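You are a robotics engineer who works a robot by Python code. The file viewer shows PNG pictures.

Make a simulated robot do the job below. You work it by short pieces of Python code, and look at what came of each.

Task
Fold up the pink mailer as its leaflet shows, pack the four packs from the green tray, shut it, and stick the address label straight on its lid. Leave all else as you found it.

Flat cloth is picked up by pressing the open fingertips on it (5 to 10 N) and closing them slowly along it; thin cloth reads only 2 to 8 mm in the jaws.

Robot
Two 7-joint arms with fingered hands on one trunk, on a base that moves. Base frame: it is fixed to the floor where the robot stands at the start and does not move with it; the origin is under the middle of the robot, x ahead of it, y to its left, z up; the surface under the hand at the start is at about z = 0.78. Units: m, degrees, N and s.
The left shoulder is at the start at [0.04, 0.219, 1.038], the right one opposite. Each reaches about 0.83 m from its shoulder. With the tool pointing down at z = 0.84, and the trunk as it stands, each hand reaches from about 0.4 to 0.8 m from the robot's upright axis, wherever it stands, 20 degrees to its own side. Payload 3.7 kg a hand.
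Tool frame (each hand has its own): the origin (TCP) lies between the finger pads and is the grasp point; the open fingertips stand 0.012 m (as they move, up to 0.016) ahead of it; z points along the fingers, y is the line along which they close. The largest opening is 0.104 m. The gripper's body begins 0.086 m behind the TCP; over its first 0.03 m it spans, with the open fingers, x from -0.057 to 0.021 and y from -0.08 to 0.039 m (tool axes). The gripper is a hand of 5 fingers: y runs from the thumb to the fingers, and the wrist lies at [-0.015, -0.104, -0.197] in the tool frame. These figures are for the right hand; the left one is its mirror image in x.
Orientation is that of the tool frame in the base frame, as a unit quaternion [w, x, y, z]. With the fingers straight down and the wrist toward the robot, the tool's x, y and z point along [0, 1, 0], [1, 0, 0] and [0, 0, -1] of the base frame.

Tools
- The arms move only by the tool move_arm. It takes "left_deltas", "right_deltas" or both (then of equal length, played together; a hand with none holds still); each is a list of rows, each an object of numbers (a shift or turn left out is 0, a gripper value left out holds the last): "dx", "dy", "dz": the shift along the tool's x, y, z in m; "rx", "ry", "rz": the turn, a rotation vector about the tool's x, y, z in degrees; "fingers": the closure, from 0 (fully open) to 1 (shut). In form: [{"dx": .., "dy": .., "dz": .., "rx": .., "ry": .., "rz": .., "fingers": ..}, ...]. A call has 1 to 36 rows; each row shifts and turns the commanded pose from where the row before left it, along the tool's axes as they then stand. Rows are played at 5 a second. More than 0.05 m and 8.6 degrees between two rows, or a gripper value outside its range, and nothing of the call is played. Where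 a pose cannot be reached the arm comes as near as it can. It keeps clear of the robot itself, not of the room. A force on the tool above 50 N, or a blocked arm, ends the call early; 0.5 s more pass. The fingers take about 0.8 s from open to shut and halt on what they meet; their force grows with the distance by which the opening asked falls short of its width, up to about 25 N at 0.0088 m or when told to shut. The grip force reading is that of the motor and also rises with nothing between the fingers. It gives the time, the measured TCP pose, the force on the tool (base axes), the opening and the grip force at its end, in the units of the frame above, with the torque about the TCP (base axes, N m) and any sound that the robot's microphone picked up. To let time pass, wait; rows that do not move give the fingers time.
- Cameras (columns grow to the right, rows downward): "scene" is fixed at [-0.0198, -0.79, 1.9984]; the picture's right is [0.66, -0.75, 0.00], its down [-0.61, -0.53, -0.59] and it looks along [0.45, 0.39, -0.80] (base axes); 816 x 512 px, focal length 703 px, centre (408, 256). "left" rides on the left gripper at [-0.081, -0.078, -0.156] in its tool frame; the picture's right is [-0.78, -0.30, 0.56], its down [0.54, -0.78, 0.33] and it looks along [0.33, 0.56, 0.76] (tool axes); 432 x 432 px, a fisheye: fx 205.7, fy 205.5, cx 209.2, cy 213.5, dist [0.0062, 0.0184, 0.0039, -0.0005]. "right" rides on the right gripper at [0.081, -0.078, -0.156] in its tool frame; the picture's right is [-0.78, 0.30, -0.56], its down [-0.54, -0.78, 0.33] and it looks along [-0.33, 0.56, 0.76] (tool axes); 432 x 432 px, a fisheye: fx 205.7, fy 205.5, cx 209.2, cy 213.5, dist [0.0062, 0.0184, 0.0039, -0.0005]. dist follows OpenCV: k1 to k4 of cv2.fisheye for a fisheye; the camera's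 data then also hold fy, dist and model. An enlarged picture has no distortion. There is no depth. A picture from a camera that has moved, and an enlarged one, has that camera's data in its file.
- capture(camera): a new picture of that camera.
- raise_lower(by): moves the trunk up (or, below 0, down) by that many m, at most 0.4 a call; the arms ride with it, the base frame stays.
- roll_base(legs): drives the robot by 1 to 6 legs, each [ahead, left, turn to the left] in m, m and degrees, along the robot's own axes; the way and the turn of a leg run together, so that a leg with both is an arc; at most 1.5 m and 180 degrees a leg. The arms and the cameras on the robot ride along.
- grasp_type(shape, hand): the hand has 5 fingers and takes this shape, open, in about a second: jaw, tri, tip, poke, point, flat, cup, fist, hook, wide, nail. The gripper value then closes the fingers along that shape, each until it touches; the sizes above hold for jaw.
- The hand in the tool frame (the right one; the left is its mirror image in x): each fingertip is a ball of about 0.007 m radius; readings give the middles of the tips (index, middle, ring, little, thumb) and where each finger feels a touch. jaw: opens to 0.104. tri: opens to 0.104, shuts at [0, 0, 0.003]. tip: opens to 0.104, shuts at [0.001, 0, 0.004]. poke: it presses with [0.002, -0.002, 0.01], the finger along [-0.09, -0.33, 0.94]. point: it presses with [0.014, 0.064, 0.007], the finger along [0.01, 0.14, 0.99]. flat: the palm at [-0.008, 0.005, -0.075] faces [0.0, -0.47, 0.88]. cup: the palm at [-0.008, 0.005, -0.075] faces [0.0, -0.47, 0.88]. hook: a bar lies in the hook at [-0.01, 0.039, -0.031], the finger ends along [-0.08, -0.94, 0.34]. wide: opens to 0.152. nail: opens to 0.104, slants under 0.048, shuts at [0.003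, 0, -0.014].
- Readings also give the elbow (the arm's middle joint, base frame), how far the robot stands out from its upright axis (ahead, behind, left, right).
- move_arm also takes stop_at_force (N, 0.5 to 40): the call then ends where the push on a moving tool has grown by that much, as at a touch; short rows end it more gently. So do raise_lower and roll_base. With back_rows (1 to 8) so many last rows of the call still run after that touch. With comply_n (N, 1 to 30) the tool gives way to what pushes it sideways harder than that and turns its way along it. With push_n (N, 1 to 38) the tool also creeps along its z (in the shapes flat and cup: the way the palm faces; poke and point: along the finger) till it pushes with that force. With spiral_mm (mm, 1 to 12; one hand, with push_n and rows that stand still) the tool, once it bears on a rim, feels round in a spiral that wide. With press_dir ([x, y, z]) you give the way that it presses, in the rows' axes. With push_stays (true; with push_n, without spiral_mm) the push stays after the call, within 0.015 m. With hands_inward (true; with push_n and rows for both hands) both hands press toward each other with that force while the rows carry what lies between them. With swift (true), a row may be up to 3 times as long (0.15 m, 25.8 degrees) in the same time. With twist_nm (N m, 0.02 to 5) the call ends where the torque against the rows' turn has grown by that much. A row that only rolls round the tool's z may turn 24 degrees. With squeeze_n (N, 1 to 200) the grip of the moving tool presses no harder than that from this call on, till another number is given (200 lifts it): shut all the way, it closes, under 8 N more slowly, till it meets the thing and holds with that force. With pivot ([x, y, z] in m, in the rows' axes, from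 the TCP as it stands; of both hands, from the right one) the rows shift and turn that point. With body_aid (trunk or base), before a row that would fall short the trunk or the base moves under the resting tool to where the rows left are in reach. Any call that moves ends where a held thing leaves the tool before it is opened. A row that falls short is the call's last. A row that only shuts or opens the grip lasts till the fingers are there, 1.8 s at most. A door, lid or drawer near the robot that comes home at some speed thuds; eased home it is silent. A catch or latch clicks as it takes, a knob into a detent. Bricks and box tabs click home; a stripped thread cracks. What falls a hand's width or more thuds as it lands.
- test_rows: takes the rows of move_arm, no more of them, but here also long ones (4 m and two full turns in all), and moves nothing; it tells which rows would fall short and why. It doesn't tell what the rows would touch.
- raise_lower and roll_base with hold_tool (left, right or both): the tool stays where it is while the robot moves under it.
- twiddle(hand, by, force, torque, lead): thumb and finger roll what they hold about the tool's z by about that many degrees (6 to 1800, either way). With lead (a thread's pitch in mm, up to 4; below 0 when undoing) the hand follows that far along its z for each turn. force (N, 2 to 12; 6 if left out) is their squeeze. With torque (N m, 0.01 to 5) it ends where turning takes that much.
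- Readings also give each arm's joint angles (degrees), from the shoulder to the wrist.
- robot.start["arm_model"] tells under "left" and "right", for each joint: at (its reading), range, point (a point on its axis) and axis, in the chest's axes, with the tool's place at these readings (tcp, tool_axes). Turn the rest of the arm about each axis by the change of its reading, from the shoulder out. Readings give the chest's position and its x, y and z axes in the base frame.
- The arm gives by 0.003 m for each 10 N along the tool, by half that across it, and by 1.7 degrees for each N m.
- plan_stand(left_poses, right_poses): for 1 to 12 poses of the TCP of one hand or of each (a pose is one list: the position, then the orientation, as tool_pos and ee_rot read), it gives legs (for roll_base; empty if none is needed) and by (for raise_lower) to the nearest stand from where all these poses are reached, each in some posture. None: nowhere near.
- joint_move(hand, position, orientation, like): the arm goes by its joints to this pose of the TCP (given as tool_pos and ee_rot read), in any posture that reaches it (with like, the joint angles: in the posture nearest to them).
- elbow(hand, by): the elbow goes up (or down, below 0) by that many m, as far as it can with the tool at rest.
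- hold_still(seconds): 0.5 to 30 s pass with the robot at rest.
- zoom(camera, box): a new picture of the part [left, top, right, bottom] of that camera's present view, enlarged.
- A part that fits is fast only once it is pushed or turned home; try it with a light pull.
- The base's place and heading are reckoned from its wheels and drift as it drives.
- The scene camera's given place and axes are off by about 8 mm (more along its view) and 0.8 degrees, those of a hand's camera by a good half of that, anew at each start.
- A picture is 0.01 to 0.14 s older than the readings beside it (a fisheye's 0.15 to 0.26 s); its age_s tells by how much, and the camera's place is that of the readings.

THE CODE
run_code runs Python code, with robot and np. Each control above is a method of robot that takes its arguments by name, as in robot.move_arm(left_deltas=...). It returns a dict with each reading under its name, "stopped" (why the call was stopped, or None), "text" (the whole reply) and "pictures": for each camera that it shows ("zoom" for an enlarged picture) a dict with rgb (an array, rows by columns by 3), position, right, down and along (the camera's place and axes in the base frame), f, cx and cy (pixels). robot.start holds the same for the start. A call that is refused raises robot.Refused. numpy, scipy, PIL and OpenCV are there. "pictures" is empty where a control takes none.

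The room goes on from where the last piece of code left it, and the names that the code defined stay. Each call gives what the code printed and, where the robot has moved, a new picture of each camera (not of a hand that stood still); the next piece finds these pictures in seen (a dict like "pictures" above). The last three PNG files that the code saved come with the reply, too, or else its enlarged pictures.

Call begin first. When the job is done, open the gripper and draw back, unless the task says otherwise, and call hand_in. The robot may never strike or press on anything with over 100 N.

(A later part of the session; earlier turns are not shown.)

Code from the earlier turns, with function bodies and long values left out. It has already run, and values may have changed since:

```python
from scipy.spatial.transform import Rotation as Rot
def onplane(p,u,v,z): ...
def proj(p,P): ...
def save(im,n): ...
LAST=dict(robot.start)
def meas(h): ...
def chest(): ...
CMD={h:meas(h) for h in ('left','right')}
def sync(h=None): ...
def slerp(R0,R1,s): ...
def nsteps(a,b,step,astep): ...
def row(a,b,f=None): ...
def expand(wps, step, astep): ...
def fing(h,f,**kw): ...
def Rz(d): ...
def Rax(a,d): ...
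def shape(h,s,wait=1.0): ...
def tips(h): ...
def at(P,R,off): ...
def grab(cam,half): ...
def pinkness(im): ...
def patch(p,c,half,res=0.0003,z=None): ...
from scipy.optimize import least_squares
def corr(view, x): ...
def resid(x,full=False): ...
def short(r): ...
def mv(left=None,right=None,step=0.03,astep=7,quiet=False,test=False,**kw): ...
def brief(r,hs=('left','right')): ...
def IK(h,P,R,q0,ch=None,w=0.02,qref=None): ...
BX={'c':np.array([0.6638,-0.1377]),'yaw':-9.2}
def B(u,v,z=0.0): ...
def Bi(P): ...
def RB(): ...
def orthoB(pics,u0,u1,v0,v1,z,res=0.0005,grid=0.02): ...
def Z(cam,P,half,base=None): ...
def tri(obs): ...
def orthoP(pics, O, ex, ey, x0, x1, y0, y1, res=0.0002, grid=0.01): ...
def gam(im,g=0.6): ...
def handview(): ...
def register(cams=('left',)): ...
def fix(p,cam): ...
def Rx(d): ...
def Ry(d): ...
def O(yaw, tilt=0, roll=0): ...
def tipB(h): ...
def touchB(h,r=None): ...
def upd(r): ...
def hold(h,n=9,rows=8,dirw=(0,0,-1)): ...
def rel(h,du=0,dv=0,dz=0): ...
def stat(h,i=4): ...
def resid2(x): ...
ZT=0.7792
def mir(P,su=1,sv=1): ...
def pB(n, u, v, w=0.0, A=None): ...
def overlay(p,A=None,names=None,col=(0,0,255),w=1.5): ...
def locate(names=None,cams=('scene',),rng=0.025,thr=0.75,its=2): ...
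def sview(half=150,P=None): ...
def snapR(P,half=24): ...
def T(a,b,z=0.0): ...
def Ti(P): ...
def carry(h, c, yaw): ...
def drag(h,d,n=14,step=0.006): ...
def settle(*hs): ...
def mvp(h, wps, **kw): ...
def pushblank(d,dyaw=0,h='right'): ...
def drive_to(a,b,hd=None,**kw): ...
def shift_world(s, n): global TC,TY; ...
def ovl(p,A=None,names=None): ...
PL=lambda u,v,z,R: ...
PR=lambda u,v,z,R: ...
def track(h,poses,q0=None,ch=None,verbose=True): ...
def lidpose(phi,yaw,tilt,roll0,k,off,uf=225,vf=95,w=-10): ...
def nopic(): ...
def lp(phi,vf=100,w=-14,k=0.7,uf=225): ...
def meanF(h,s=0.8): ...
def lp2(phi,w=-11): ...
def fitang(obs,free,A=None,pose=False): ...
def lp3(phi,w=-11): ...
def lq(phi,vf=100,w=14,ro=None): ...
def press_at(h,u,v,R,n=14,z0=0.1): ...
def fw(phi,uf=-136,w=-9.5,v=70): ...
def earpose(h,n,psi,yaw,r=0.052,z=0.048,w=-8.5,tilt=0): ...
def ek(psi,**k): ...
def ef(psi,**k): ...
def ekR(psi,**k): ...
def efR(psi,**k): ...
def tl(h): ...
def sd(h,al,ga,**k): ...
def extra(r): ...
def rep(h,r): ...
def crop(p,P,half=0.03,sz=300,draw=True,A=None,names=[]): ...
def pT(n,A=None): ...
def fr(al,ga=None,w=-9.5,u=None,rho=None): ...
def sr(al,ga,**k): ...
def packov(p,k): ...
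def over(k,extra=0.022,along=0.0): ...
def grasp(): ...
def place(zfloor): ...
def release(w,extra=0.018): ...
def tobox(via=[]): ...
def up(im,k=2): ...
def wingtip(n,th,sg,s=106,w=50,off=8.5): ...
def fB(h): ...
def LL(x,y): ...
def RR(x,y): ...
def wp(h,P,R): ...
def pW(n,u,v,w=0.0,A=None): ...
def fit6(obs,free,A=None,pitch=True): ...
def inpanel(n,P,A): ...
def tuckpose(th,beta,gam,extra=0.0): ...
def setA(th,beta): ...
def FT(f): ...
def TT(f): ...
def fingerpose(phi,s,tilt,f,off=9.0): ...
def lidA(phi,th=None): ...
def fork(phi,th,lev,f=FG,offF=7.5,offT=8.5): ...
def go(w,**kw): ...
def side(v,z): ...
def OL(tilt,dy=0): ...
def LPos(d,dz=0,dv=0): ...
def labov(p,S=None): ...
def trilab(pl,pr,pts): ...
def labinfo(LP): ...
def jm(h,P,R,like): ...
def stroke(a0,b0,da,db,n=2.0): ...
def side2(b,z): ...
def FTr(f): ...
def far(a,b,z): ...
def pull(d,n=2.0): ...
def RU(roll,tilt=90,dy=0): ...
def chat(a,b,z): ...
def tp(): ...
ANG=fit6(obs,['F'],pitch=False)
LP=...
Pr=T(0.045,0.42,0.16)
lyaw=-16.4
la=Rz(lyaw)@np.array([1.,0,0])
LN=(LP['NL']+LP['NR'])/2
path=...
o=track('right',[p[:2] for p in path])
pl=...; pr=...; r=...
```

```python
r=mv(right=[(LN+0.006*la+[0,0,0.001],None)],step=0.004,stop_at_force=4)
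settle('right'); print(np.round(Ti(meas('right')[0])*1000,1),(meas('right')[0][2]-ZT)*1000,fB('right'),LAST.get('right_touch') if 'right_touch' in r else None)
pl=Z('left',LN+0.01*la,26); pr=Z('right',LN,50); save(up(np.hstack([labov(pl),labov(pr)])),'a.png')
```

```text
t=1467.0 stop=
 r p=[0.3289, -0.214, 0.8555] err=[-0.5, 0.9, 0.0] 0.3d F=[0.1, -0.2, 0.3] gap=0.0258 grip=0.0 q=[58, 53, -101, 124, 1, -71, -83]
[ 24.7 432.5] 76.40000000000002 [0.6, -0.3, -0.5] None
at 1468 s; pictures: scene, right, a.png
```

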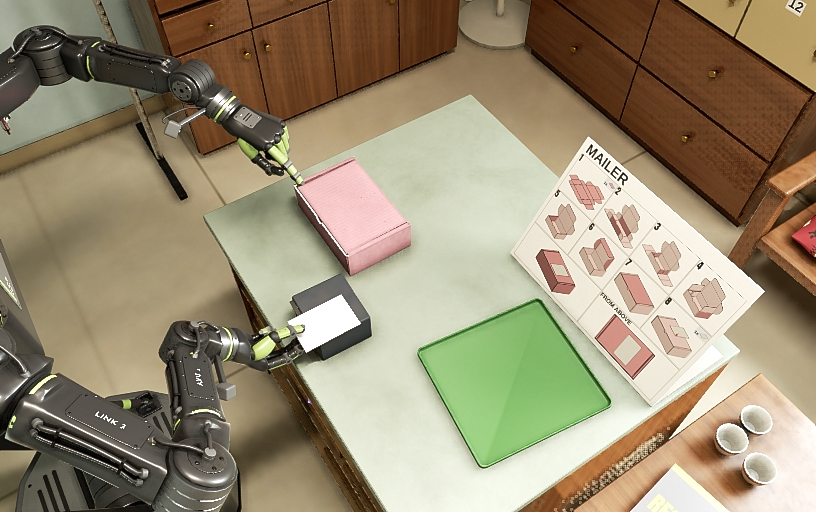

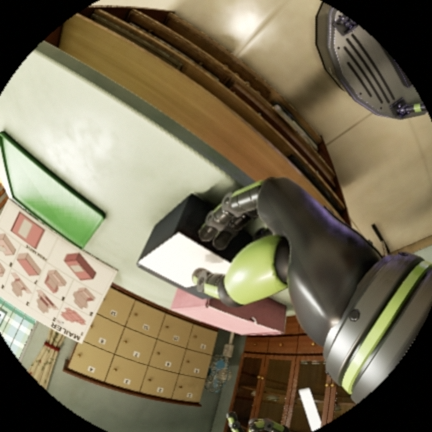

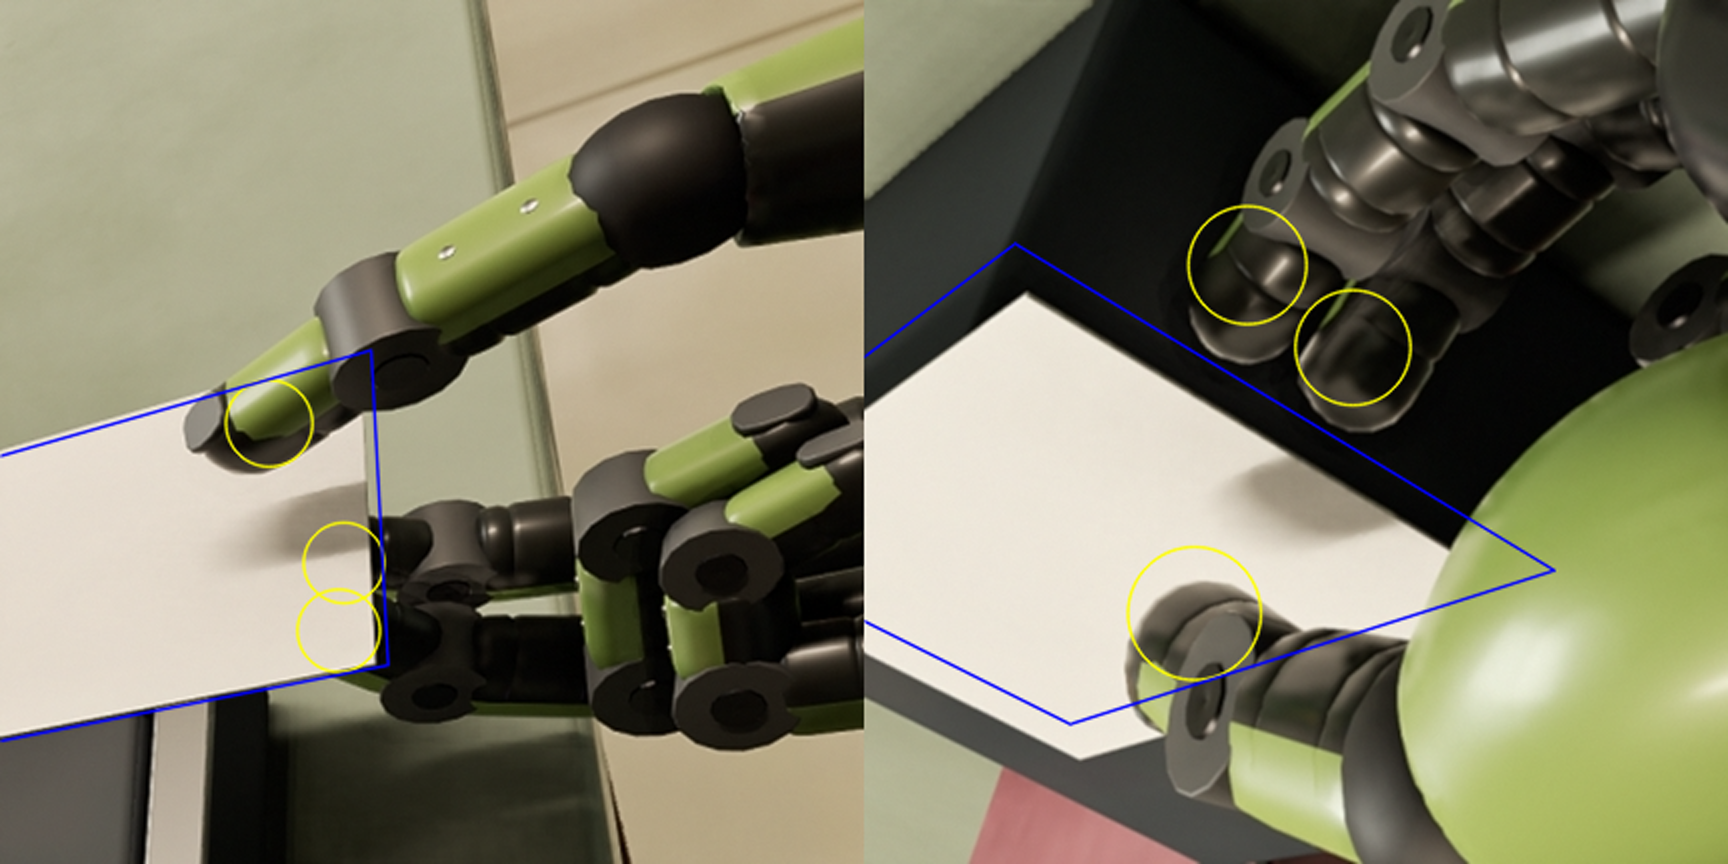

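```python
r=mv(right=[(None,None,0.88)],quiet=True,squeeze_n=4); print(tp())
r=mv(right=[(None,None,1.0)],quiet=True,squeeze_n=4); print(tp(),r.get('right_touch'),fB('right'),r.get('stopped'))
for i in range(3):
    r=upd(robot.hold_still(seconds=1.0)); print(tp(),r.get('right_touch'),fB('right'))
pl=Z('left',LN+0.04*la,36); pr=Z('right',LN+0.01*la,55); save(up(np.hstack([labov(pl),labov(pr)])),'a.png')
```

```text
([[8.5, 12.1, 3.7], [-8.8, 12.6, 3.3], [-25.2, -6.8, -58.8], [0.2, -11.0, 1.3]], 0.0127, 0.0)
([[9.4, 4.6, 3.8], [-8.7, 5.1, 3.9], [-25.0, -6.4, -59.6], [-0.2, -7.3, 3.8]], 0.0, 3.6) [[0.0096, -0.0007, 0.0038], [-0.0082, -0.0009, 0.0041], None, None, [0.0003, -0.0009, 0.004]] [-0.0, 0.1, -0.6] None
([[9.1, 3.8, 5.5], [-8.7, 5.1, 3.9], [-25.5, -7.6, -61.9], [-0.2, -7.3, 3.8]], 0.0, 3.6) [[0.0083, -0.0012, 0.0042], [-0.0089, -0.0007, 0.0038], None, None, [0.0002, -0.0016, 0.0034]] [-0.2, 0.5, 0.6]
([[9.1, 3.8, 5.5], [-8.7, 5.1, 3.9], [-25.5, -7.6, -61.9], [-0.2, -7.3, 3.8]], 0.0, 3.8) [[0.008, -0.0011, 0.0045], [-0.0082, -0.0015, 0.0035], None, None, [-0.0005, 0.0002, 0.0033]] [0.0, 0.7, -0.5]
([[9.1, 3.8, 5.5], [-8.7, 5.1, 3.9], [-25.5, -7.6, -61.9], [-0.2, -7.3, 3.8]], 0.0, 4.1) [[0.0077, -0.001, 0.004], [-0.0084, -0.0013, 0.0035], None, None, [-0.0007, -0.001, 0.0036]] [-0.1, -0.0, -0.6]
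at 1473 s; pictures: scene, right, a.png
```

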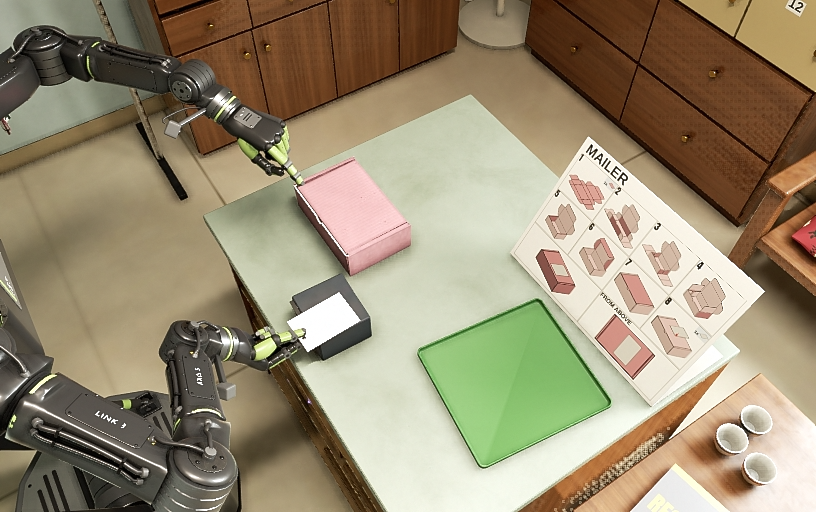

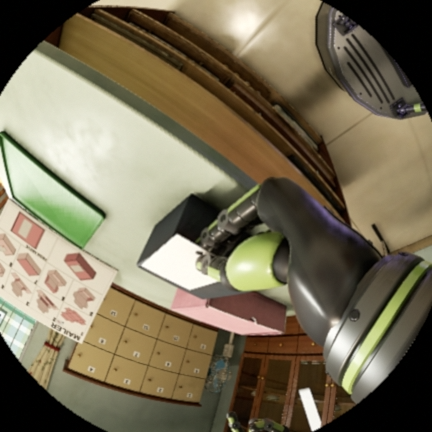

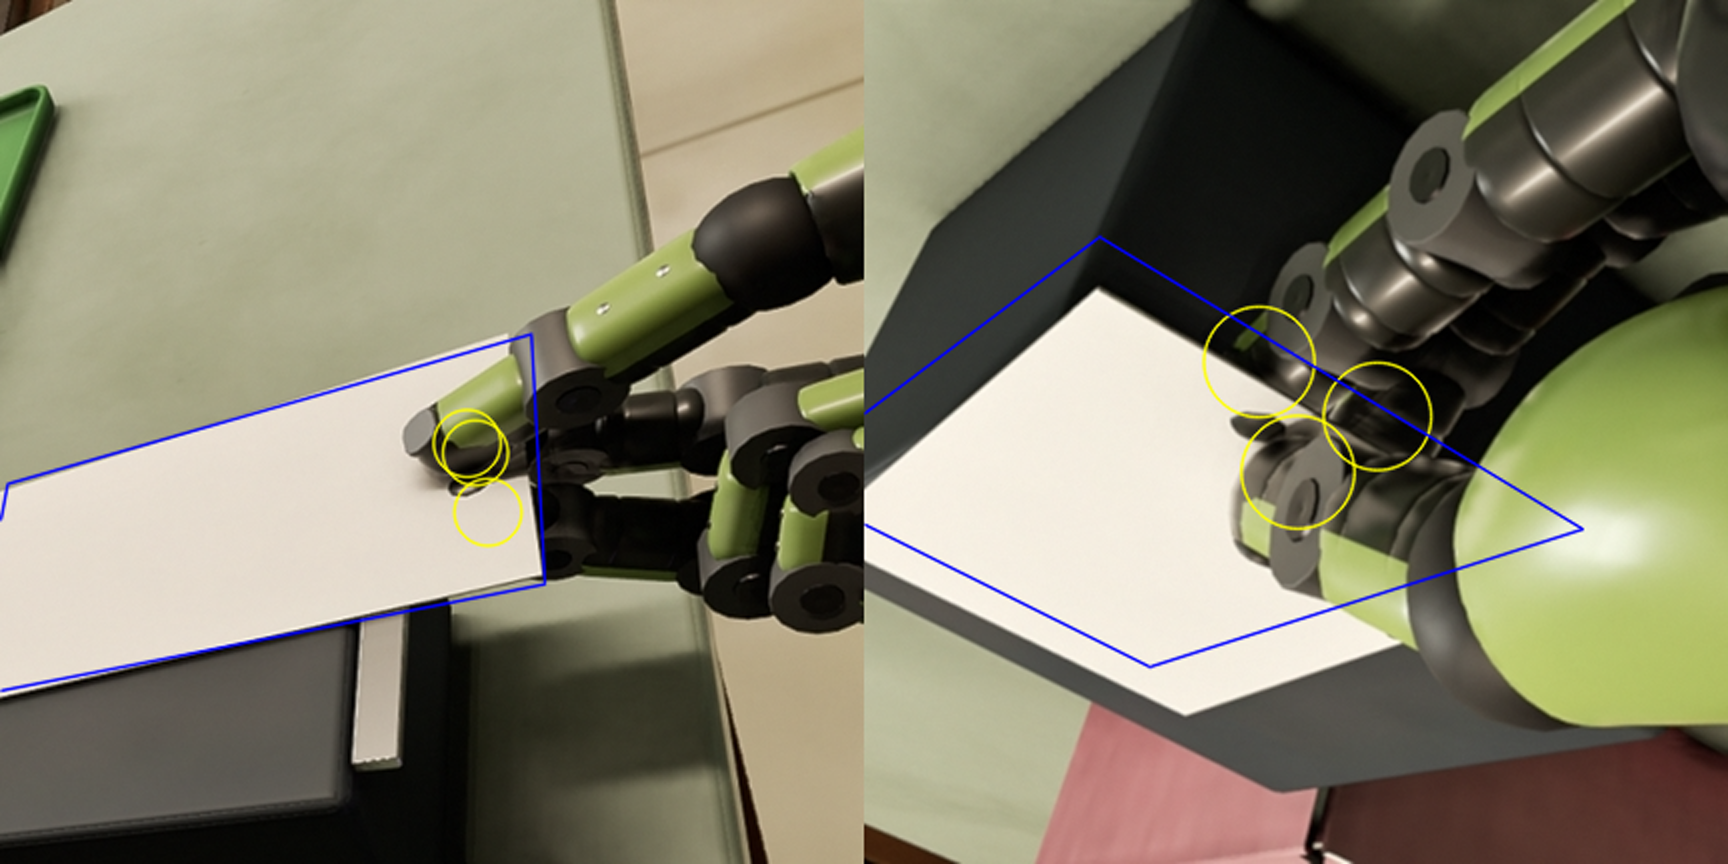

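```python
r=mv(right=[(CMD['right'][0]+[0,0,0.008],None)],step=0.002,quiet=True); print(tp(),r.get('right_touch'))
def tc(r): 
    t=r.get('right_touch'); return None if t is None else [None if x is None else np.round(np.array(x)*1000,1).tolist() for x in (t[0],t[1],t[4])]
for i in range(6):
    r=upd(robot.hold_still(seconds=2.5)); print(tp(),tc(r))
    if abs(LAST['right_fingertips'][4][0])>0.004: print('thumb drifts'); break
pl=Z('left',LN+0.05*la+[0,0,0.008],38); pr=Z('right',LN+0.03*la+[0,0,0.008],55); save(up(np.hstack([pl['rgb'],pr['rgb']])),'a.png')
ps=Z('scene',LN+0.05*la,60)
save(ps['rgb'],'b.png')
```

```text
([[9.1, 3.8, 5.5], [-8.7, 5.1, 3.9], [-25.5, -6.7, -63.6], [0.6, -7.2, 4.1]], 0.0, 4.3) [[0.0092, -0.0014, 0.0035], [-0.0082, -0.0013, 0.0046], None, None, [0.0008, -0.0013, 0.0043]]
([[8.7, 5.0, 5.6], [-8.7, 5.1, 3.9], [-25.5, -6.7, -63.6], [0.5, -6.8, 3.3]], 0.0, 3.8) [[9.0, -0.7, 4.4], [-8.2, -1.5, 4.2], [1.2, -1.3, 4.0]]
([[8.7, 5.0, 5.6], [-8.7, 5.1, 3.9], [-25.5, -6.7, -63.6], [0.5, -6.8, 3.3]], 0.0, 4.2) [[9.0, -0.8, 4.1], [-7.5, -1.4, 4.1], [1.0, -0.3, 4.0]]
([[8.7, 3.8, 3.6], [-9.2, 4.7, 3.1], [-25.5, -6.7, -63.6], [-0.4, -6.5, 2.8]], 0.0, 3.7) [[9.1, -1.5, 4.0], [-8.6, 0.3, 3.6], [1.7, -1.3, 3.6]]
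([[8.8, 4.7, 4.0], [-8.7, 4.8, 5.0], [-25.5, -6.7, -63.6], [1.3, -7.3, 2.8]], 0.0, 3.5) [[9.1, 0.1, 3.9], [-9.8, -0.6, 3.8], [0.3, -0.8, 4.2]]
([[9.3, 3.5, 5.0], [-8.6, 4.6, 4.1], [-25.5, -6.7, -63.6], [-0.9, -7.2, 3.6]], 0.0, 3.9) [[8.3, -0.7, 3.4], [-8.9, -1.4, 2.9], [0.2, -1.1, 4.1]]
([[9.3, 3.5, 5.0], [-8.6, 4.6, 4.1], [-25.5, -6.7, -63.6], [-0.9, -7.2, 3.6]], 0.0, 4.0) [[8.1, -1.3, 4.0], [-8.5, -1.2, 4.9], [-0.2, -2.0, 4.7]]
at 1489 s; pictures: scene, right, a.png, b.png
```

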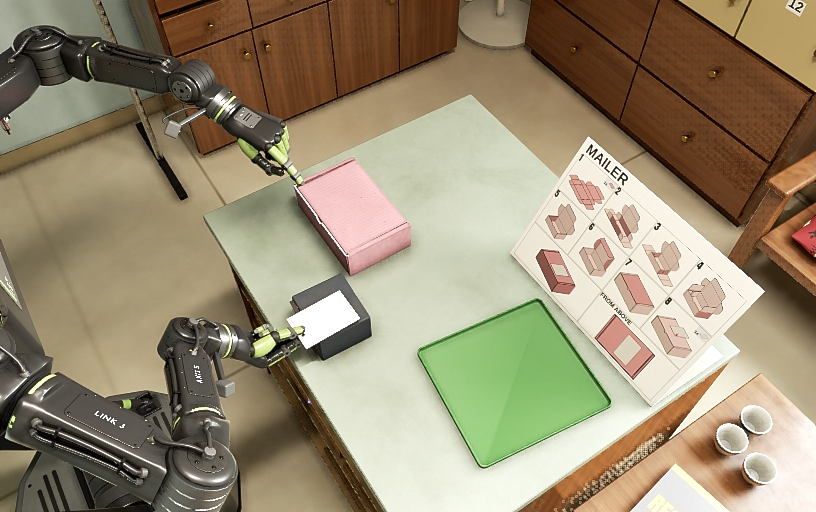

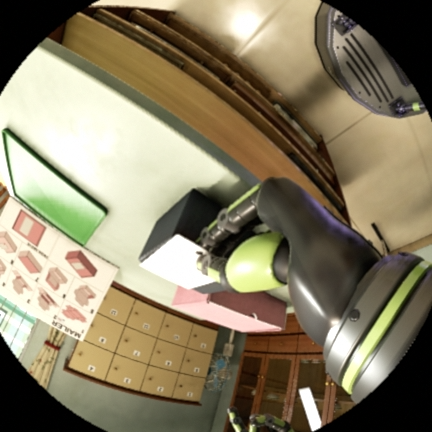

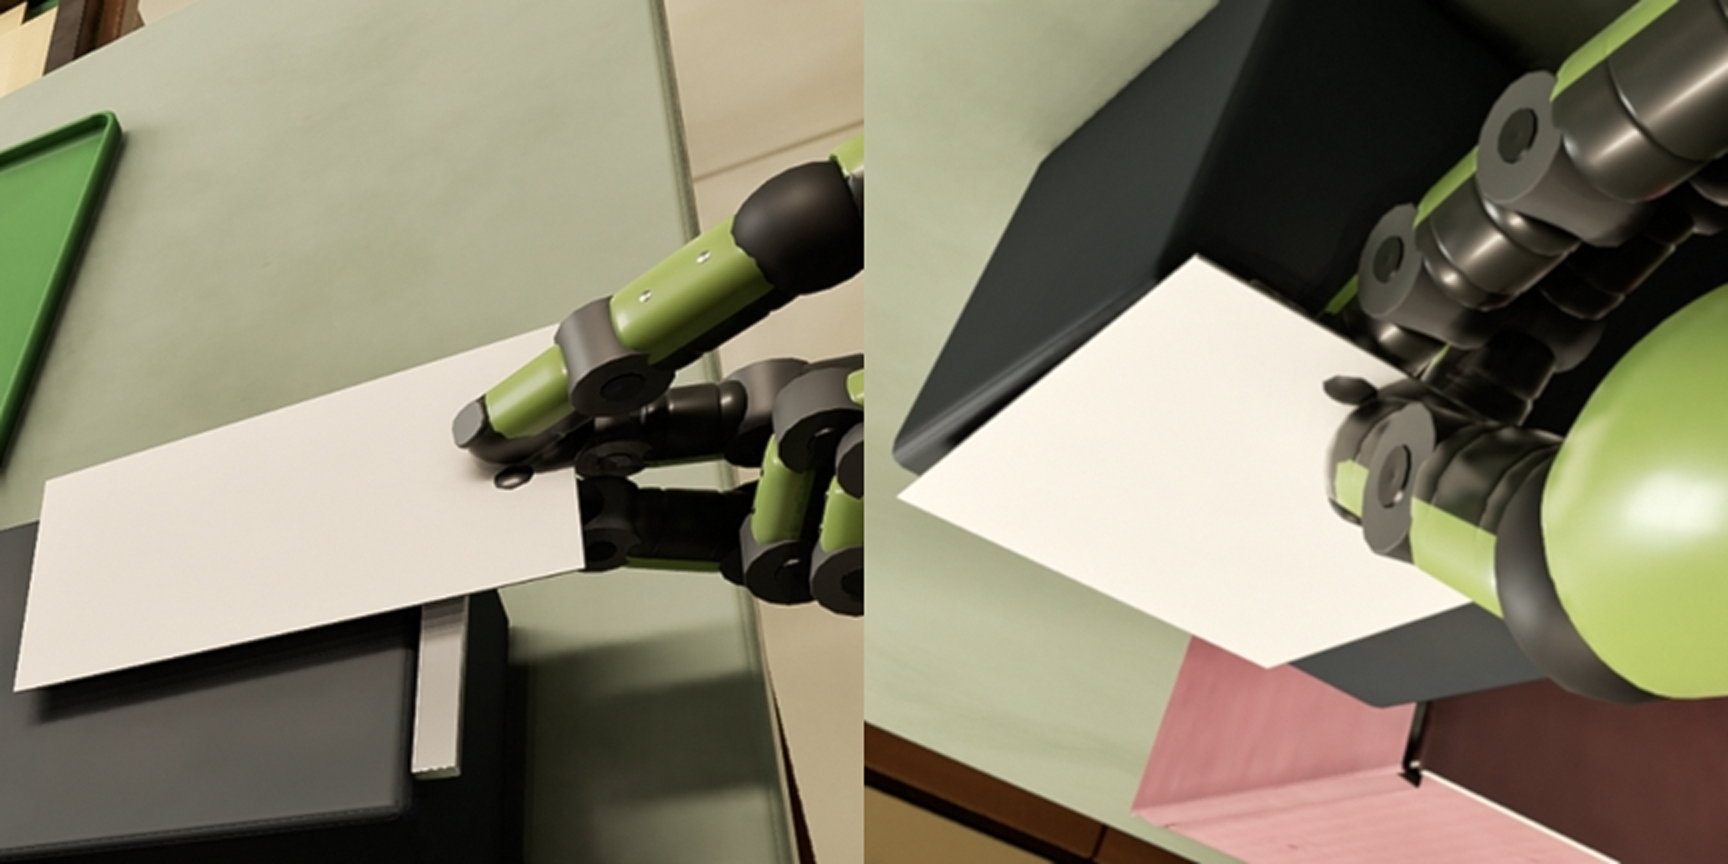

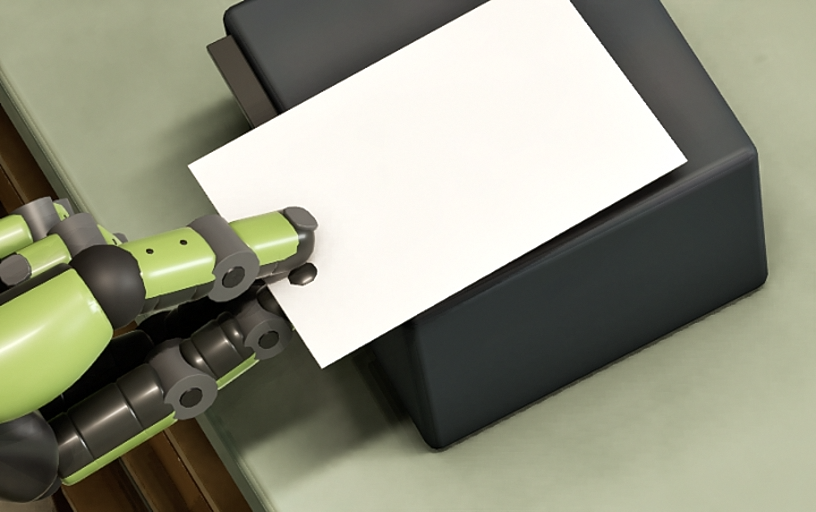

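```python
def held(r):
    t=r.get('right_touch'); return t is not None and t[4] is not None and t[0] is not None and t[1] is not None and abs(LAST['right_fingertips'][4][0])<0.004
Pr=T(0.04,0.412,0.132)
r=mv(right=[(CMD['right'][0]+[0,0,0.02],None),(Pr,None)],step=0.008,quiet=True); print(tp(),tc(r))
mv(right=[(Pr,RU(r_,85)) for r_ in range(195,361,15)],test=True)
for seg in ([195,210,225],[240,255,270],[285,300,315],[330,345,360]):
    if r['bad'] or not held(r): print('halt'); break
    r=mv(right=[(Pr,RU(r_,85)) for r_ in seg],astep=4); print(tp(),'elbow',np.round(Ti(LAST['right_elbow']),2),LAST['right_elbow'][2])
```

```text
([[9.3, 3.5, 5.0], [-7.7, 4.4, 4.3], [-25.5, -6.7, -63.6], [0.9, -6.7, 3.2]], 0.0, 3.9) [[8.7, -0.8, 3.5], [-7.4, -0.9, 4.0], [0.6, -1.2, 4.0]]
every row is in reach
right fingertips at the last pose, as now bent (base frame): [[0.357, -0.191, 0.914], [0.351, -0.207, 0.916], [0.282, -0.205, 0.911], [0.273, -0.215, 0.911], [0.352, -0.198, 0.904]]
t=1493.9 stop=
 r p=[0.3484, -0.1993, 0.9125] err=[-1.5, -0.6, 1.3] 0.2d F=[0.1, -0.1, -0.2] gap=0.0 grip=3.9 q=[50, 65, -85, 127, -1, -37, -53]
  right_touch: [[0.0097, -0.0012, 0.0038], [-0.008, -0.0009, 0.0039], None, None, [0.0015, -0.0015, 0.0041]]
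([[9.3, 3.5, 5.0], [-7.7, 4.4, 4.3], [-25.5, -6.7, -63.6], [0.9, -6.7, 3.2]], 0.0, 3.9) elbow [-0.29  0.72] 1.096
t=1496.7 stop=
 r p=[0.3486, -0.199, 0.9113] err=[-1.3, -0.3, 0.1] 0.2d F=[0.2, 0.6, 0.0] gap=0.0 grip=4.7 q=[-3, 50, -27, 116, -49, -1, 3]
  right_touch: [[0.009, -0.0004, 0.004], [-0.0082, -0.001, 0.004], None, None, [0.0015, -0.0013, 0.0038]]
([[9.3, 3.5, 5.0], [-7.7, 4.4, 4.3], [-25.5, -6.7, -63.6], [0.9, -6.7, 3.2]], 0.0, 4.7) elbow [-0.4   0.68] 0.9804
t=1499.6 stop=
 r p=[0.3491, -0.1993, 0.9108] err=[-0.8, -0.6, -0.4] 0.3d F=[0.9, 0.0, 0.6] gap=0.0 grip=4.4 q=[-13, 12, 0, 104, -34, 30, 1]
  right_touch: [[0.0084, -0.0011, 0.0045], [-0.008, -0.0019, 0.0037], None, None, [0.0013, -0.0009, 0.004]]
([[9.3, 3.5, 5.0], [-8.3, 4.8, 3.4], [-25.5, -6.7, -63.6], [0.9, -6.7, 3.2]], 0.0, 4.4) elbow [-0.45  0.5 ] 0.885
t=1502.5 stop=
 r p=[0.35, -0.197, 0.9099] err=[0.1, 1.7, -1.3] 0.5d F=[0.0, 0.8, -0.2] gap=0.0 grip=4.1 q=[-13, -4, 1, 97, -5, 38, 1]
  right_touch: [[0.0089, -0.0016, 0.0048], [-0.0076, -0.001, 0.0047], None, None, [0.0015, -0.0007, 0.0042]]
([[9.3, 3.5, 5.0], [-8.3, 4.8, 3.4], [-25.5, -6.7, -63.6], [0.9, -6.7, 3.2]], 0.0, 4.1) elbow [-0.46  0.41] 0.8757
at 1502 s; pictures: scene, right
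```

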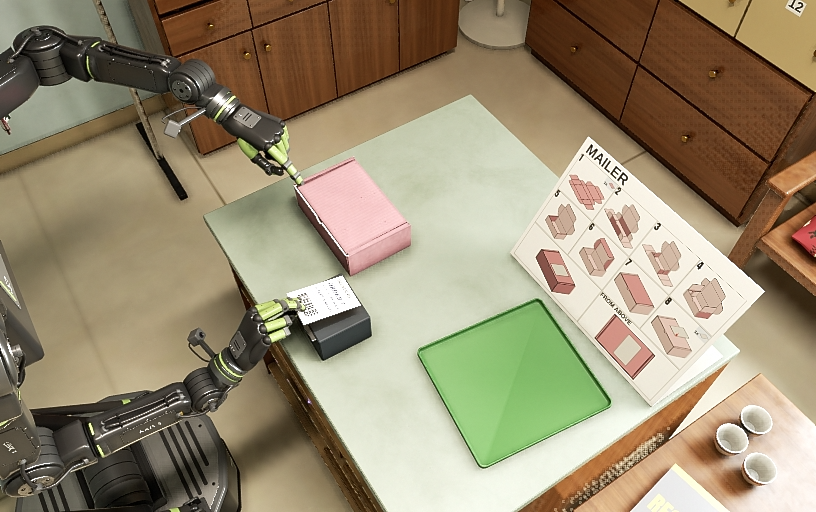

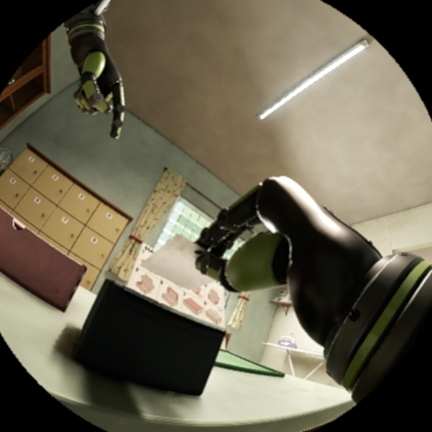

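```python
Pc=meas('right')[0]+0.05*la
pl=Z('left',Pc,42); pr=Z('right',Pc-0.01*la,55); save(up(np.hstack([pl['rgb'],pr['rgb']])),'a.png')
ps=Z('scene',Pc,60); save(ps['rgb'],'b.png'); POSE_R=meas('right')
```

```text
at 1502 s; pictures: a.png, b.png
```

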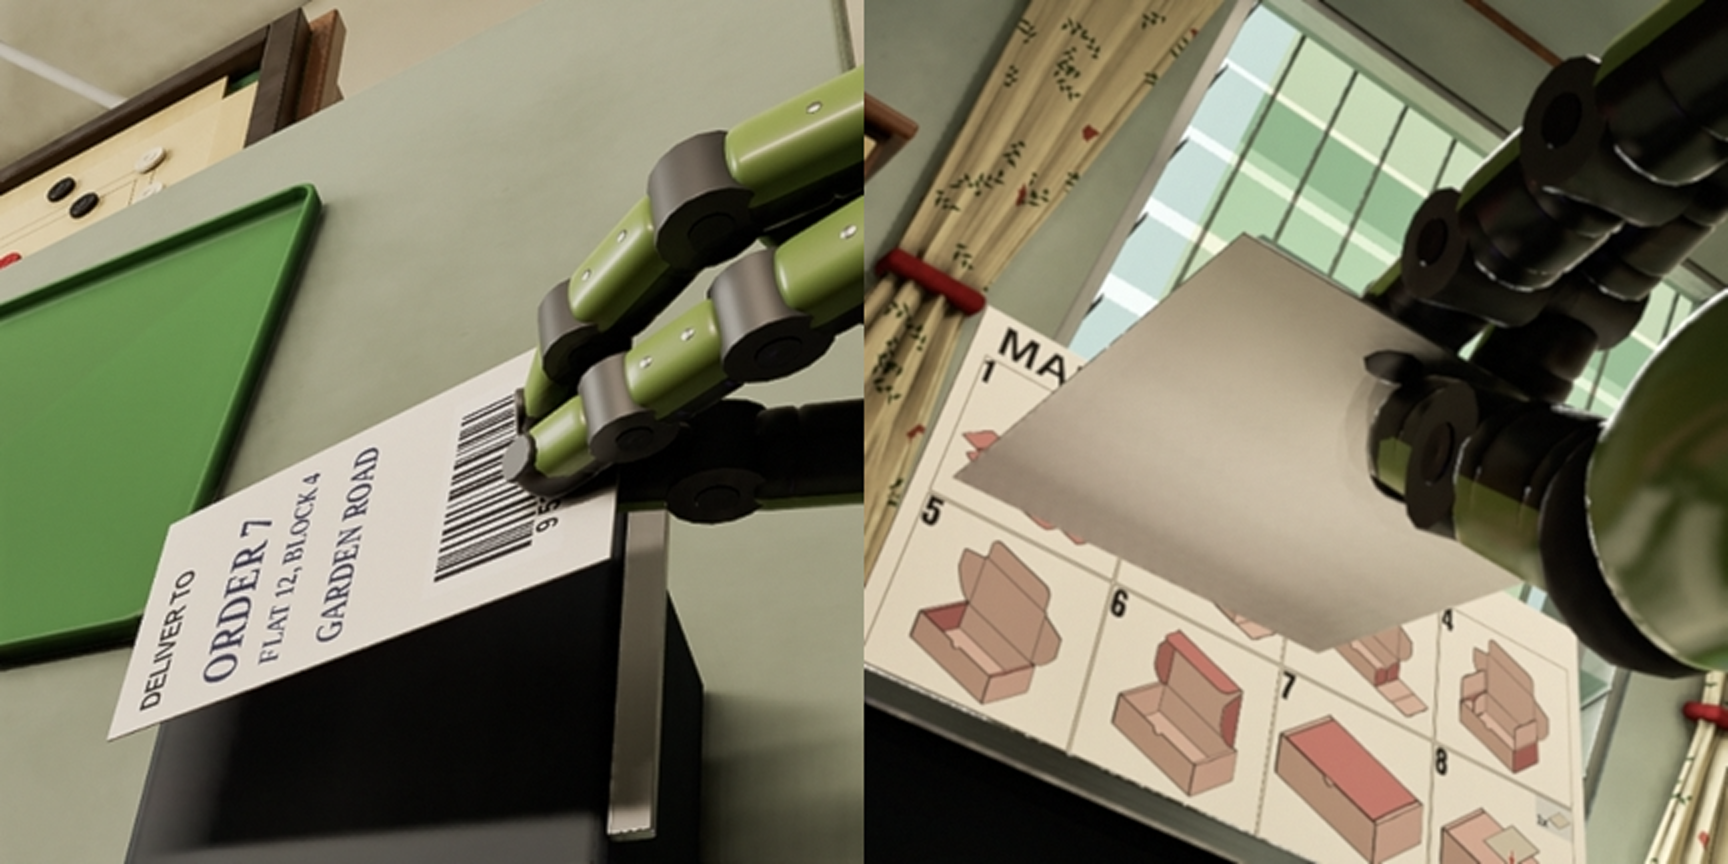

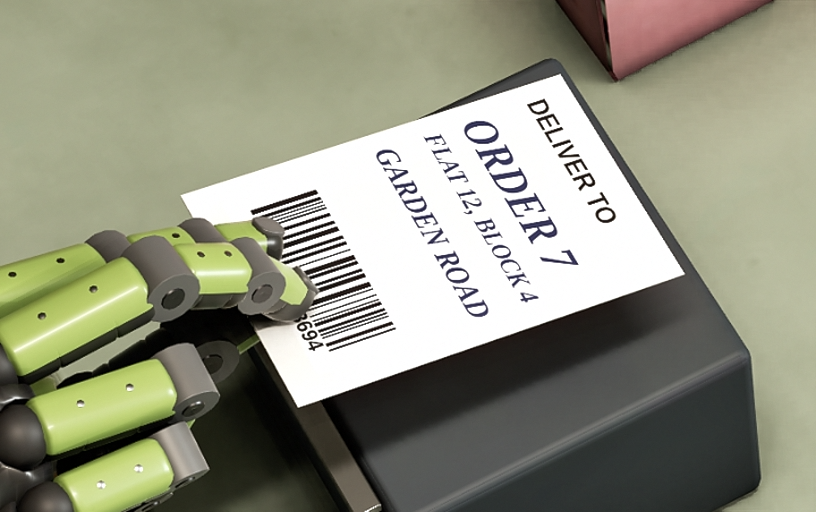

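```python
LC4={'NL':(-0.057,0.038,0),'NR':(-0.057,-0.038,0),'FR':(0.057,-0.038,0),'FL':(0.057,0.038,0)}
def fitlab(obs,c0,R0,verbose=True):
    def f(x):
        R=Rot.from_rotvec(x[3:]).as_matrix()@R0; c=c0+x[:3]; out=[]
        for p,k,u,v in obs:
            P=c+R@np.array(LC4[k]); out+=list((proj(p,P)[0]-[u,v])*np.linalg.norm(P-p['position'])/p['f']*1000)
        return out
    s=least_squares(f,np.zeros(6)); R=Rot.from_rotvec(s.x[3:]).as_matrix()@R0; c=c0+s.x[:3]
    if verbose:
        e=Rot.from_matrix(RB().T@R).as_euler('ZYX',degrees=True)
        print('res',np.round(s.fun,1).tolist(),'centre(box)',np.round(Bi(c)*1000,1),'yaw/pitch(nose-down+)/roll',np.round(e,2))
    return c,R
def setLP(c,R):
    global LP; LP={k:c+R@np.array(v) for k,v in LC4.items()}
obs=[(pl,'NL',*LL(611,557)),(pl,'FL',*LL(107,741)),(pl,'FR',*LL(172,525)),(pr,'NL',*RR(1245,236)),(pr,'FL',*RR(953,476)),(pr,'FR',*RR(1319,652))]
c,R=fitlab(obs,Pc,Rz(lyaw))
Pt,Rt=POSE_R; LH=(Rt.T@(c-Pt),Rt.T@R); print(np.round(LH[0]*1000,1)); print(np.round(LH[1],3)); print('TCP in label',np.round(R.T@(Pt-c)*1000,1))
c2,R2=fitlab(obs[3:]+obs[:0],c,R); print('right only: TCP in label',np.round(R2.T@(Pt-c2)*1000,1))
c0,Rc0=chest()
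for ba,bz in[(-0.445,1.19),(-0.40,1.19),(-0.40,1.12),(-0.38,1.12),(-0.40,1.06)]:
    ch=chat(ba,0.215,bz)
    q,e,ea,pts=IK('right',B(-0.047,-0.02,0.10),O(0,72),LAST['right_joint angles'],ch)
    ql,el,eal,ptl=IK('left',*wp('left',B(0.048,-0.01,0.082),O(-60,12)),LAST['left_joint angles'],ch)
    print(ba,bz,np.round(q).astype(int),round(e*1000),'elbow',np.round(Ti(pts[3]),2),round(pts[3][2]-ZT,3),'wrist',np.round(Ti(pts[5]),3),round(pts[5][2]-ZT,3),'| L',np.round(ql).astype(int),round(el*1000))
```

```text
res [0.3, 0.3, -0.0, 0.2, -0.7, 0.5, 0.2, -0.5, 0.4, 0.0, 0.7, 0.3] centre(box) [-178.9 -208.7  120.3] yaw/pitch(nose-down+)/roll [-3.16 10.86 -0.45]
[-4.3 -5.8 50. ]
[[-0.04   0.999 -0.003]
 [-0.095 -0.     0.995]
 [ 0.995  0.04   0.095]]
TCP in label [-50.5   2.3   1. ]
res [-0.0, 0.0, -0.0, 0.0, 0.0, 0.0] centre(box) [-177.7 -208.9  120.3] yaw/pitch(nose-down+)/roll [-2.93 10.77 -0.52]
right only: TCP in label [-51.6   2.6   0.8]
-0.445 1.19 [ 30  -6 -38  49  60  46 -48] 0 elbow [-0.24  0.39] 0.148 wrist [0.003 0.241] 0.062 | L [ 72  -2 -52   5 101 -53 -78] 63
-0.4 1.19 [ 21  -3 -39  63  64  45 -56] 0 elbow [-0.23  0.41] 0.123 wrist [0.003 0.241] 0.062 | L [ 72  -1 -40   5  88 -55 -78] 17
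-0.4 1.12 [ 21  -2 -37  78  77  38 -75] 0 elbow [-0.24  0.41] 0.051 wrist [0.003 0.241] 0.062 | L [ 77   0 -30   9  74 -61 -70] 0
-0.38 1.12 [ 17  -1 -37  83  78  39 -77] 0 elbow [-0.23  0.42] 0.044 wrist [0.003 0.241] 0.062 | L [ 67   9 -42  37  79 -61 -53] 0
-0.4 1.06 [ 25   1 -41  88  97  41 -92] 0 elbow [-0.21  0.43] 0.001 wrist [0.003 0.241] 0.062 | L [ 77   5 -38  25  78 -66 -56] 0
at 1502 s; pictures: none, as the robot has not moved
```

```python
r=mv(right=[(T(0.05,0.405,0.15),RU(0,74))],step=0.01,astep=4,quiet=True); print(tp(),tc(r))
if not r['bad'] and held(r):
    r=drive_to(-0.365,0.215,hold_tool='right'); print(tp(),tc(r),np.round(Ti(meas('right')[0]),3),LAST['chest position'])
    if held(r):
        r=upd(robot.raise_lower(by=1.15-LAST['chest position'][2],hold_tool='right')); sync(); print(tp(),tc(r),LAST['chest position'],r.get('stopped'))
        r=mv(left=[wp('left',B(0.03,0.06,0.17),O(-65,12))]); print(tp(),tc(r))
        pl=Z('left',B(0,-0.01,0.073),75); pr=Z('right',B(-0.03,-0.03,0.06),55)
        save(up(np.hstack([ovl(pl,ANG,['F','lid']),ovl(pr,ANG,['F','lid'])])),'b.png')
```

```text
([[9.3, 3.5, 5.0], [-8.3, 4.8, 3.4], [-25.5, -6.7, -63.6], [0.9, -6.7, 3.2]], 0.0, 3.9) [[8.4, -2.2, 4.6], [-7.5, -1.1, 3.8], [0.9, -0.9, 3.4]]
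base [0.0038, 0.0972, -15.4] [-0.371  0.215] None
([[9.3, 3.5, 5.0], [-8.3, 4.8, 3.4], [-25.5, -6.7, -63.6], [0.9, -6.7, 3.2]], 0.0, 4.1) [[9.5, -1.2, 3.6], [-8.0, -1.4, 4.7], [0.9, -1.3, 4.2]] [0.046 0.404] [0.0069, 0.096, 1.1899]
([[9.3, 3.5, 5.0], [-8.3, 4.8, 3.4], [-25.5, -6.7, -63.6], [0.9, -6.7, 3.2]], 0.0, 4.2) [[9.8, -1.6, 4.4], [-7.9, -1.6, 3.6], [1.1, -1.4, 3.4]] [0.0068, 0.096, 1.1533] None
t=1509.8 stop=
 l p=[0.6742, 0.052, 0.9373] err=[1.0, 0.6, 1.4] 0.3d F=[-0.5, 0.0, 0.6] gap=0.0 grip=0.1 q=[79, 28, -74, 50, 114, -59, -55]
  right_touch: [[0.009, -0.0007, 0.0039], [-0.0079, -0.0008, 0.0036], None, None, [0.0011, -0.0004, 0.004]]
([[9.3, 3.5, 5.0], [-8.3, 4.8, 3.4], [-25.5, -6.7, -63.6], [0.9, -6.7, 3.2]], 0.0, 4.0) [[9.0, -0.7, 3.9], [-7.9, -0.8, 3.6], [1.1, -0.4, 4.0]]
at 1510 s; pictures: scene, right, left, b.png
```

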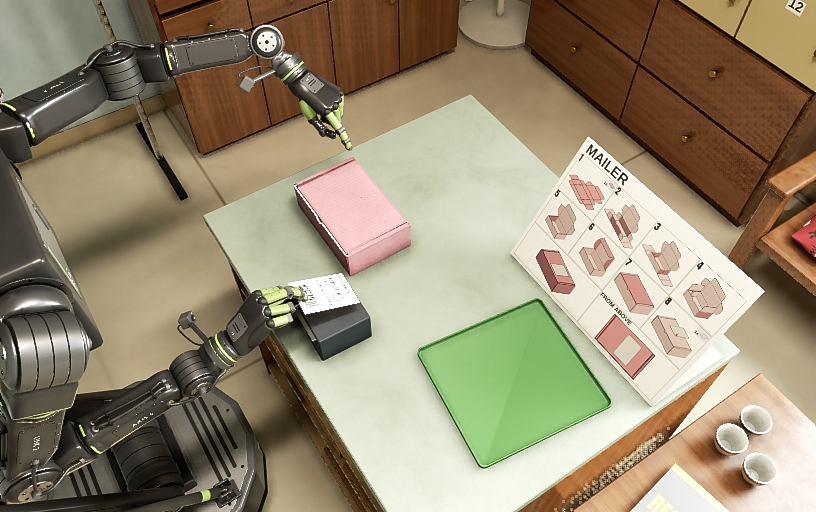

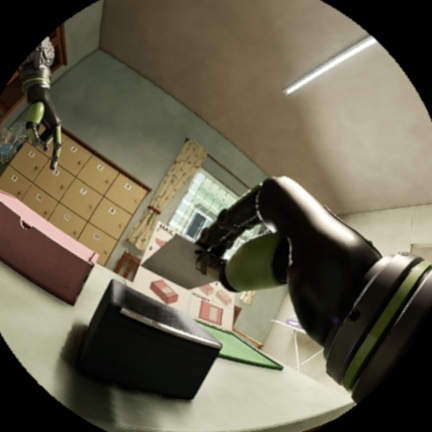

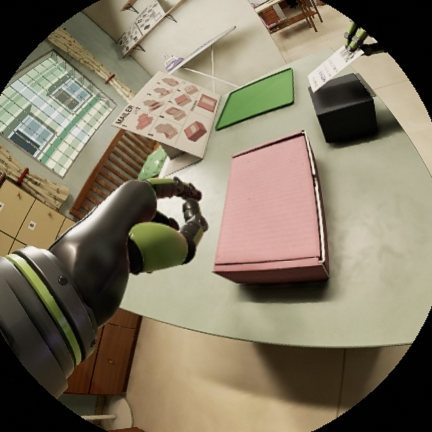

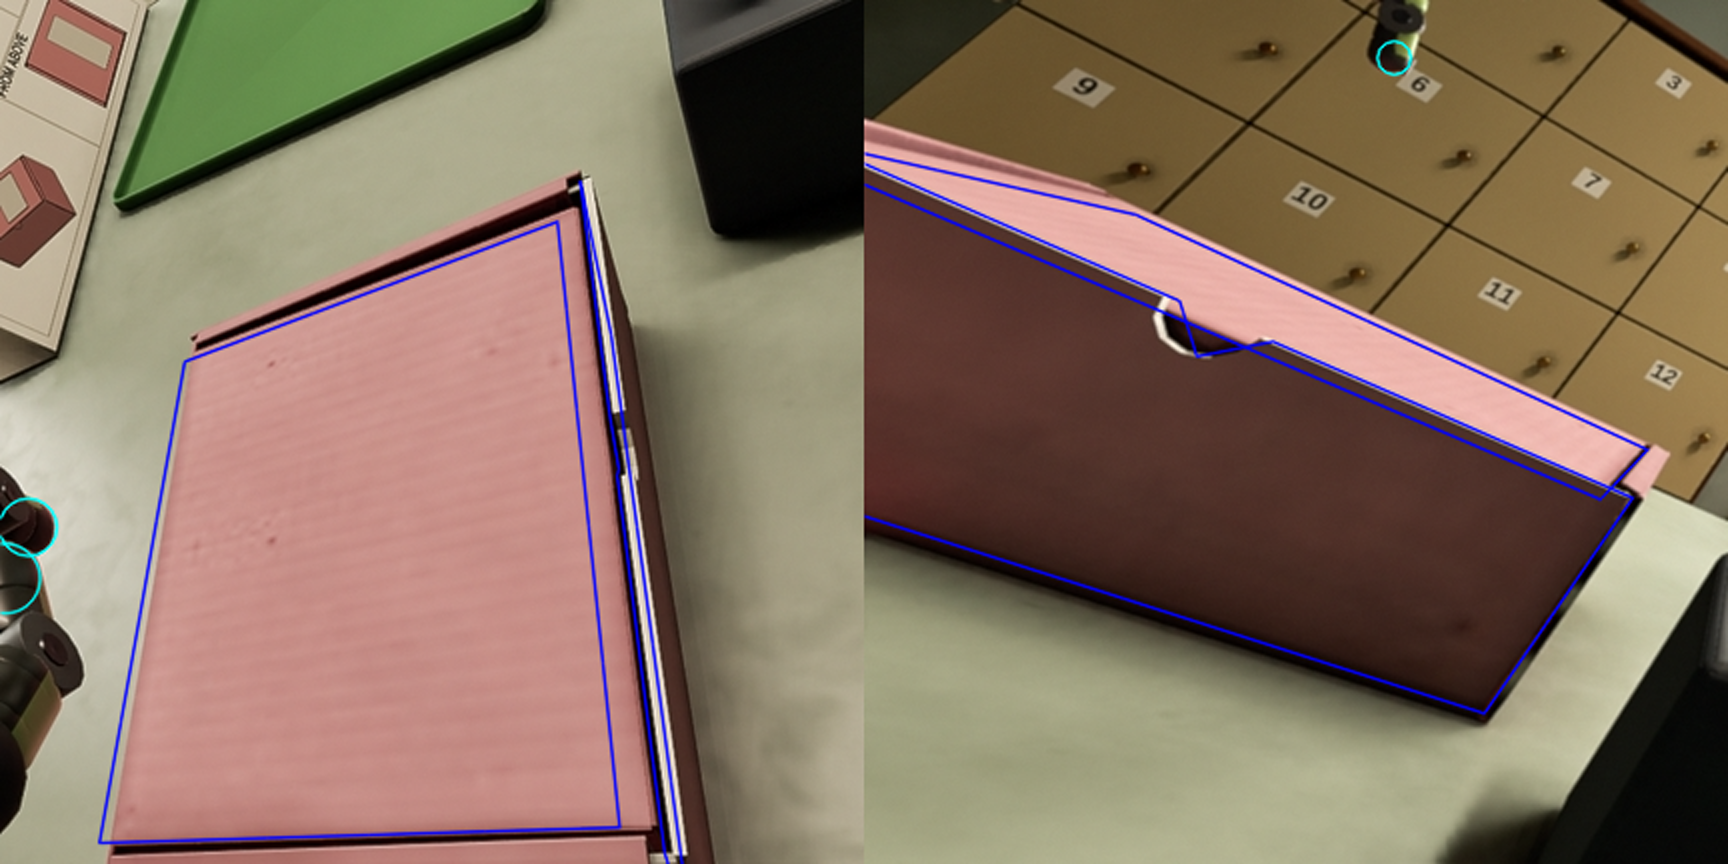

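```python
def lidframe(p,pts,zb=0.0740,zf=0.0700):
    Q={k:onplane(p,*LL(*xy),ZT+(zb if k[0]=='B' else zf)) for k,xy in pts.items()}
    for k,q in Q.items(): print(k,np.round(Bi(q)*1000,1))
    ln=(Q['BL']-Q['FL']+Q['BR']-Q['FR'])/2; wd=(Q['BL']-Q['BR']+Q['FL']-Q['FR'])/2; c=np.mean(list(Q.values()),0)
    y1=np.degrees(np.arctan2(ln[1],ln[0])); y2=np.degrees(np.arctan2(wd[1],wd[0]))-90
    print('lid size',np.round([np.linalg.norm(ln),np.linalg.norm(wd)],4),'yaw',round(y1,2),round(y2,2),'centre',np.round(c,4))
    return c,(y1+2*y2)/3
lc,ly=lidframe(pl,{'BR':(190,355),'FR':(576,208),'FL':(654,826),'BL':(112,838)})
BX['c']=lc[:2].copy(); BX['yaw']=ly; ANG['F']=88
VT=-0.020
def labpose(slope,dz=0,du=0,dv=0,dyaw=0):
    # label pose with far edge at its final place (+offsets), nose down by slope
    R=Rz(BX['yaw']+dyaw)@Ry(slope); E=B(0.057+du,VT+dv,0.0738+dz); return E-R@np.array([0.057,0,0]),R
def toolfor(c,R):
    Rt=R@LH[1].T; return c-Rt@LH[0],Rt
Ph,Rh=toolfor(*labpose(25,0.015)); print(np.round(Bi(Ph),4),np.round(Rh[:,2],3))
path=[(CMD['right'][0]+[0,0,0.02],Rh),(np.array([Ph[0],Ph[1],ZT+0.17]),Rh),(Ph,Rh)]
track('right',path)
mv(right=path,test=True)
```

```text
BR [  69.7 -104.2   74. ]
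FR [ -77.3 -104.    70. ]
FL [-78.2 105.5  70. ]
BL [ 67.3 104.   74. ]
lid size [0.1463 0.2088] yaw -15.99 -15.21 centre [ 0.6202 -0.0608  0.8512]
[-0.04   -0.0177  0.1351] [ 0.918 -0.213 -0.334]
[-28   1  -2 132  10   4 -10] err 0 mm 0 d elbow [-0.73 -0.23  0.09] wrist [-0.44 -0.22  0.14]
[ 18   1 -39  92  94  37 -92] err 0 mm 0 d elbow [-0.48 -0.23  0.08] wrist [-0.26 -0.04  0.14]
[ 18   3 -42  87  87  40 -82] err 0 mm 0 d elbow [-0.48 -0.23  0.08] wrist [-0.26 -0.04  0.1 ]
every row is in reach
right fingertips at the last pose, as now bent (base frame): [[0.585, -0.059, 0.917], [0.58, -0.076, 0.917], [0.511, -0.077, 0.929], [0.504, -0.088, 0.931], [0.578, -0.066, 0.907]]
at 1510 s; pictures: scene
```

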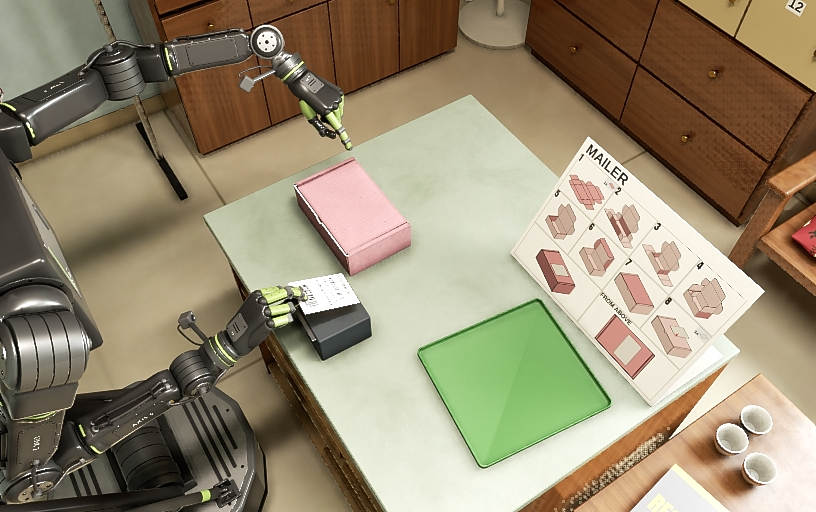

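```python
r=mvp('right',path,step=0.02,astep=4); brief(r,('right',)); print(tp(),'elbow',np.round(Ti(LAST['right_elbow']),2),LAST['right_elbow'][2]-ZT)
Pt,Rt=meas('right'); setLP(Pt+Rt@LH[0],Rt@LH[1])
pl=Z('left',B(0,0.0,0.08),85); pr=Z('right',B(0.0,-0.02,0.095),65)
save(up(np.hstack([pl['rgb'],pr['rgb']])),'a.png'); save(up(np.hstack([labov(pl),labov(pr)])),'b.png')
```

```text
t=1517.8 stop=
 r p=[0.5769, -0.068, 0.9128] err=[-0.0, -0.8, -1.5] 0.3d F=[0.1, 0.3, -0.7] gap=0.0 grip=4.1 q=[30, 13, -61, 88, 103, 57, -81]
  right_touch: [[0.0082, 0.0, 0.0041], [-0.0087, -0.0016, 0.0041], None, None, [0.0, -0.0007, 0.005]]
([[7.8, 3.9, 3.8], [-8.3, 4.1, 4.5], [-25.5, -6.7, -63.6], [0.9, -6.7, 3.2]], 0.0, 4.1) elbow [-0.16  0.49] 0.10570000000000002
at 1518 s; pictures: scene, right, a.png, b.png
```

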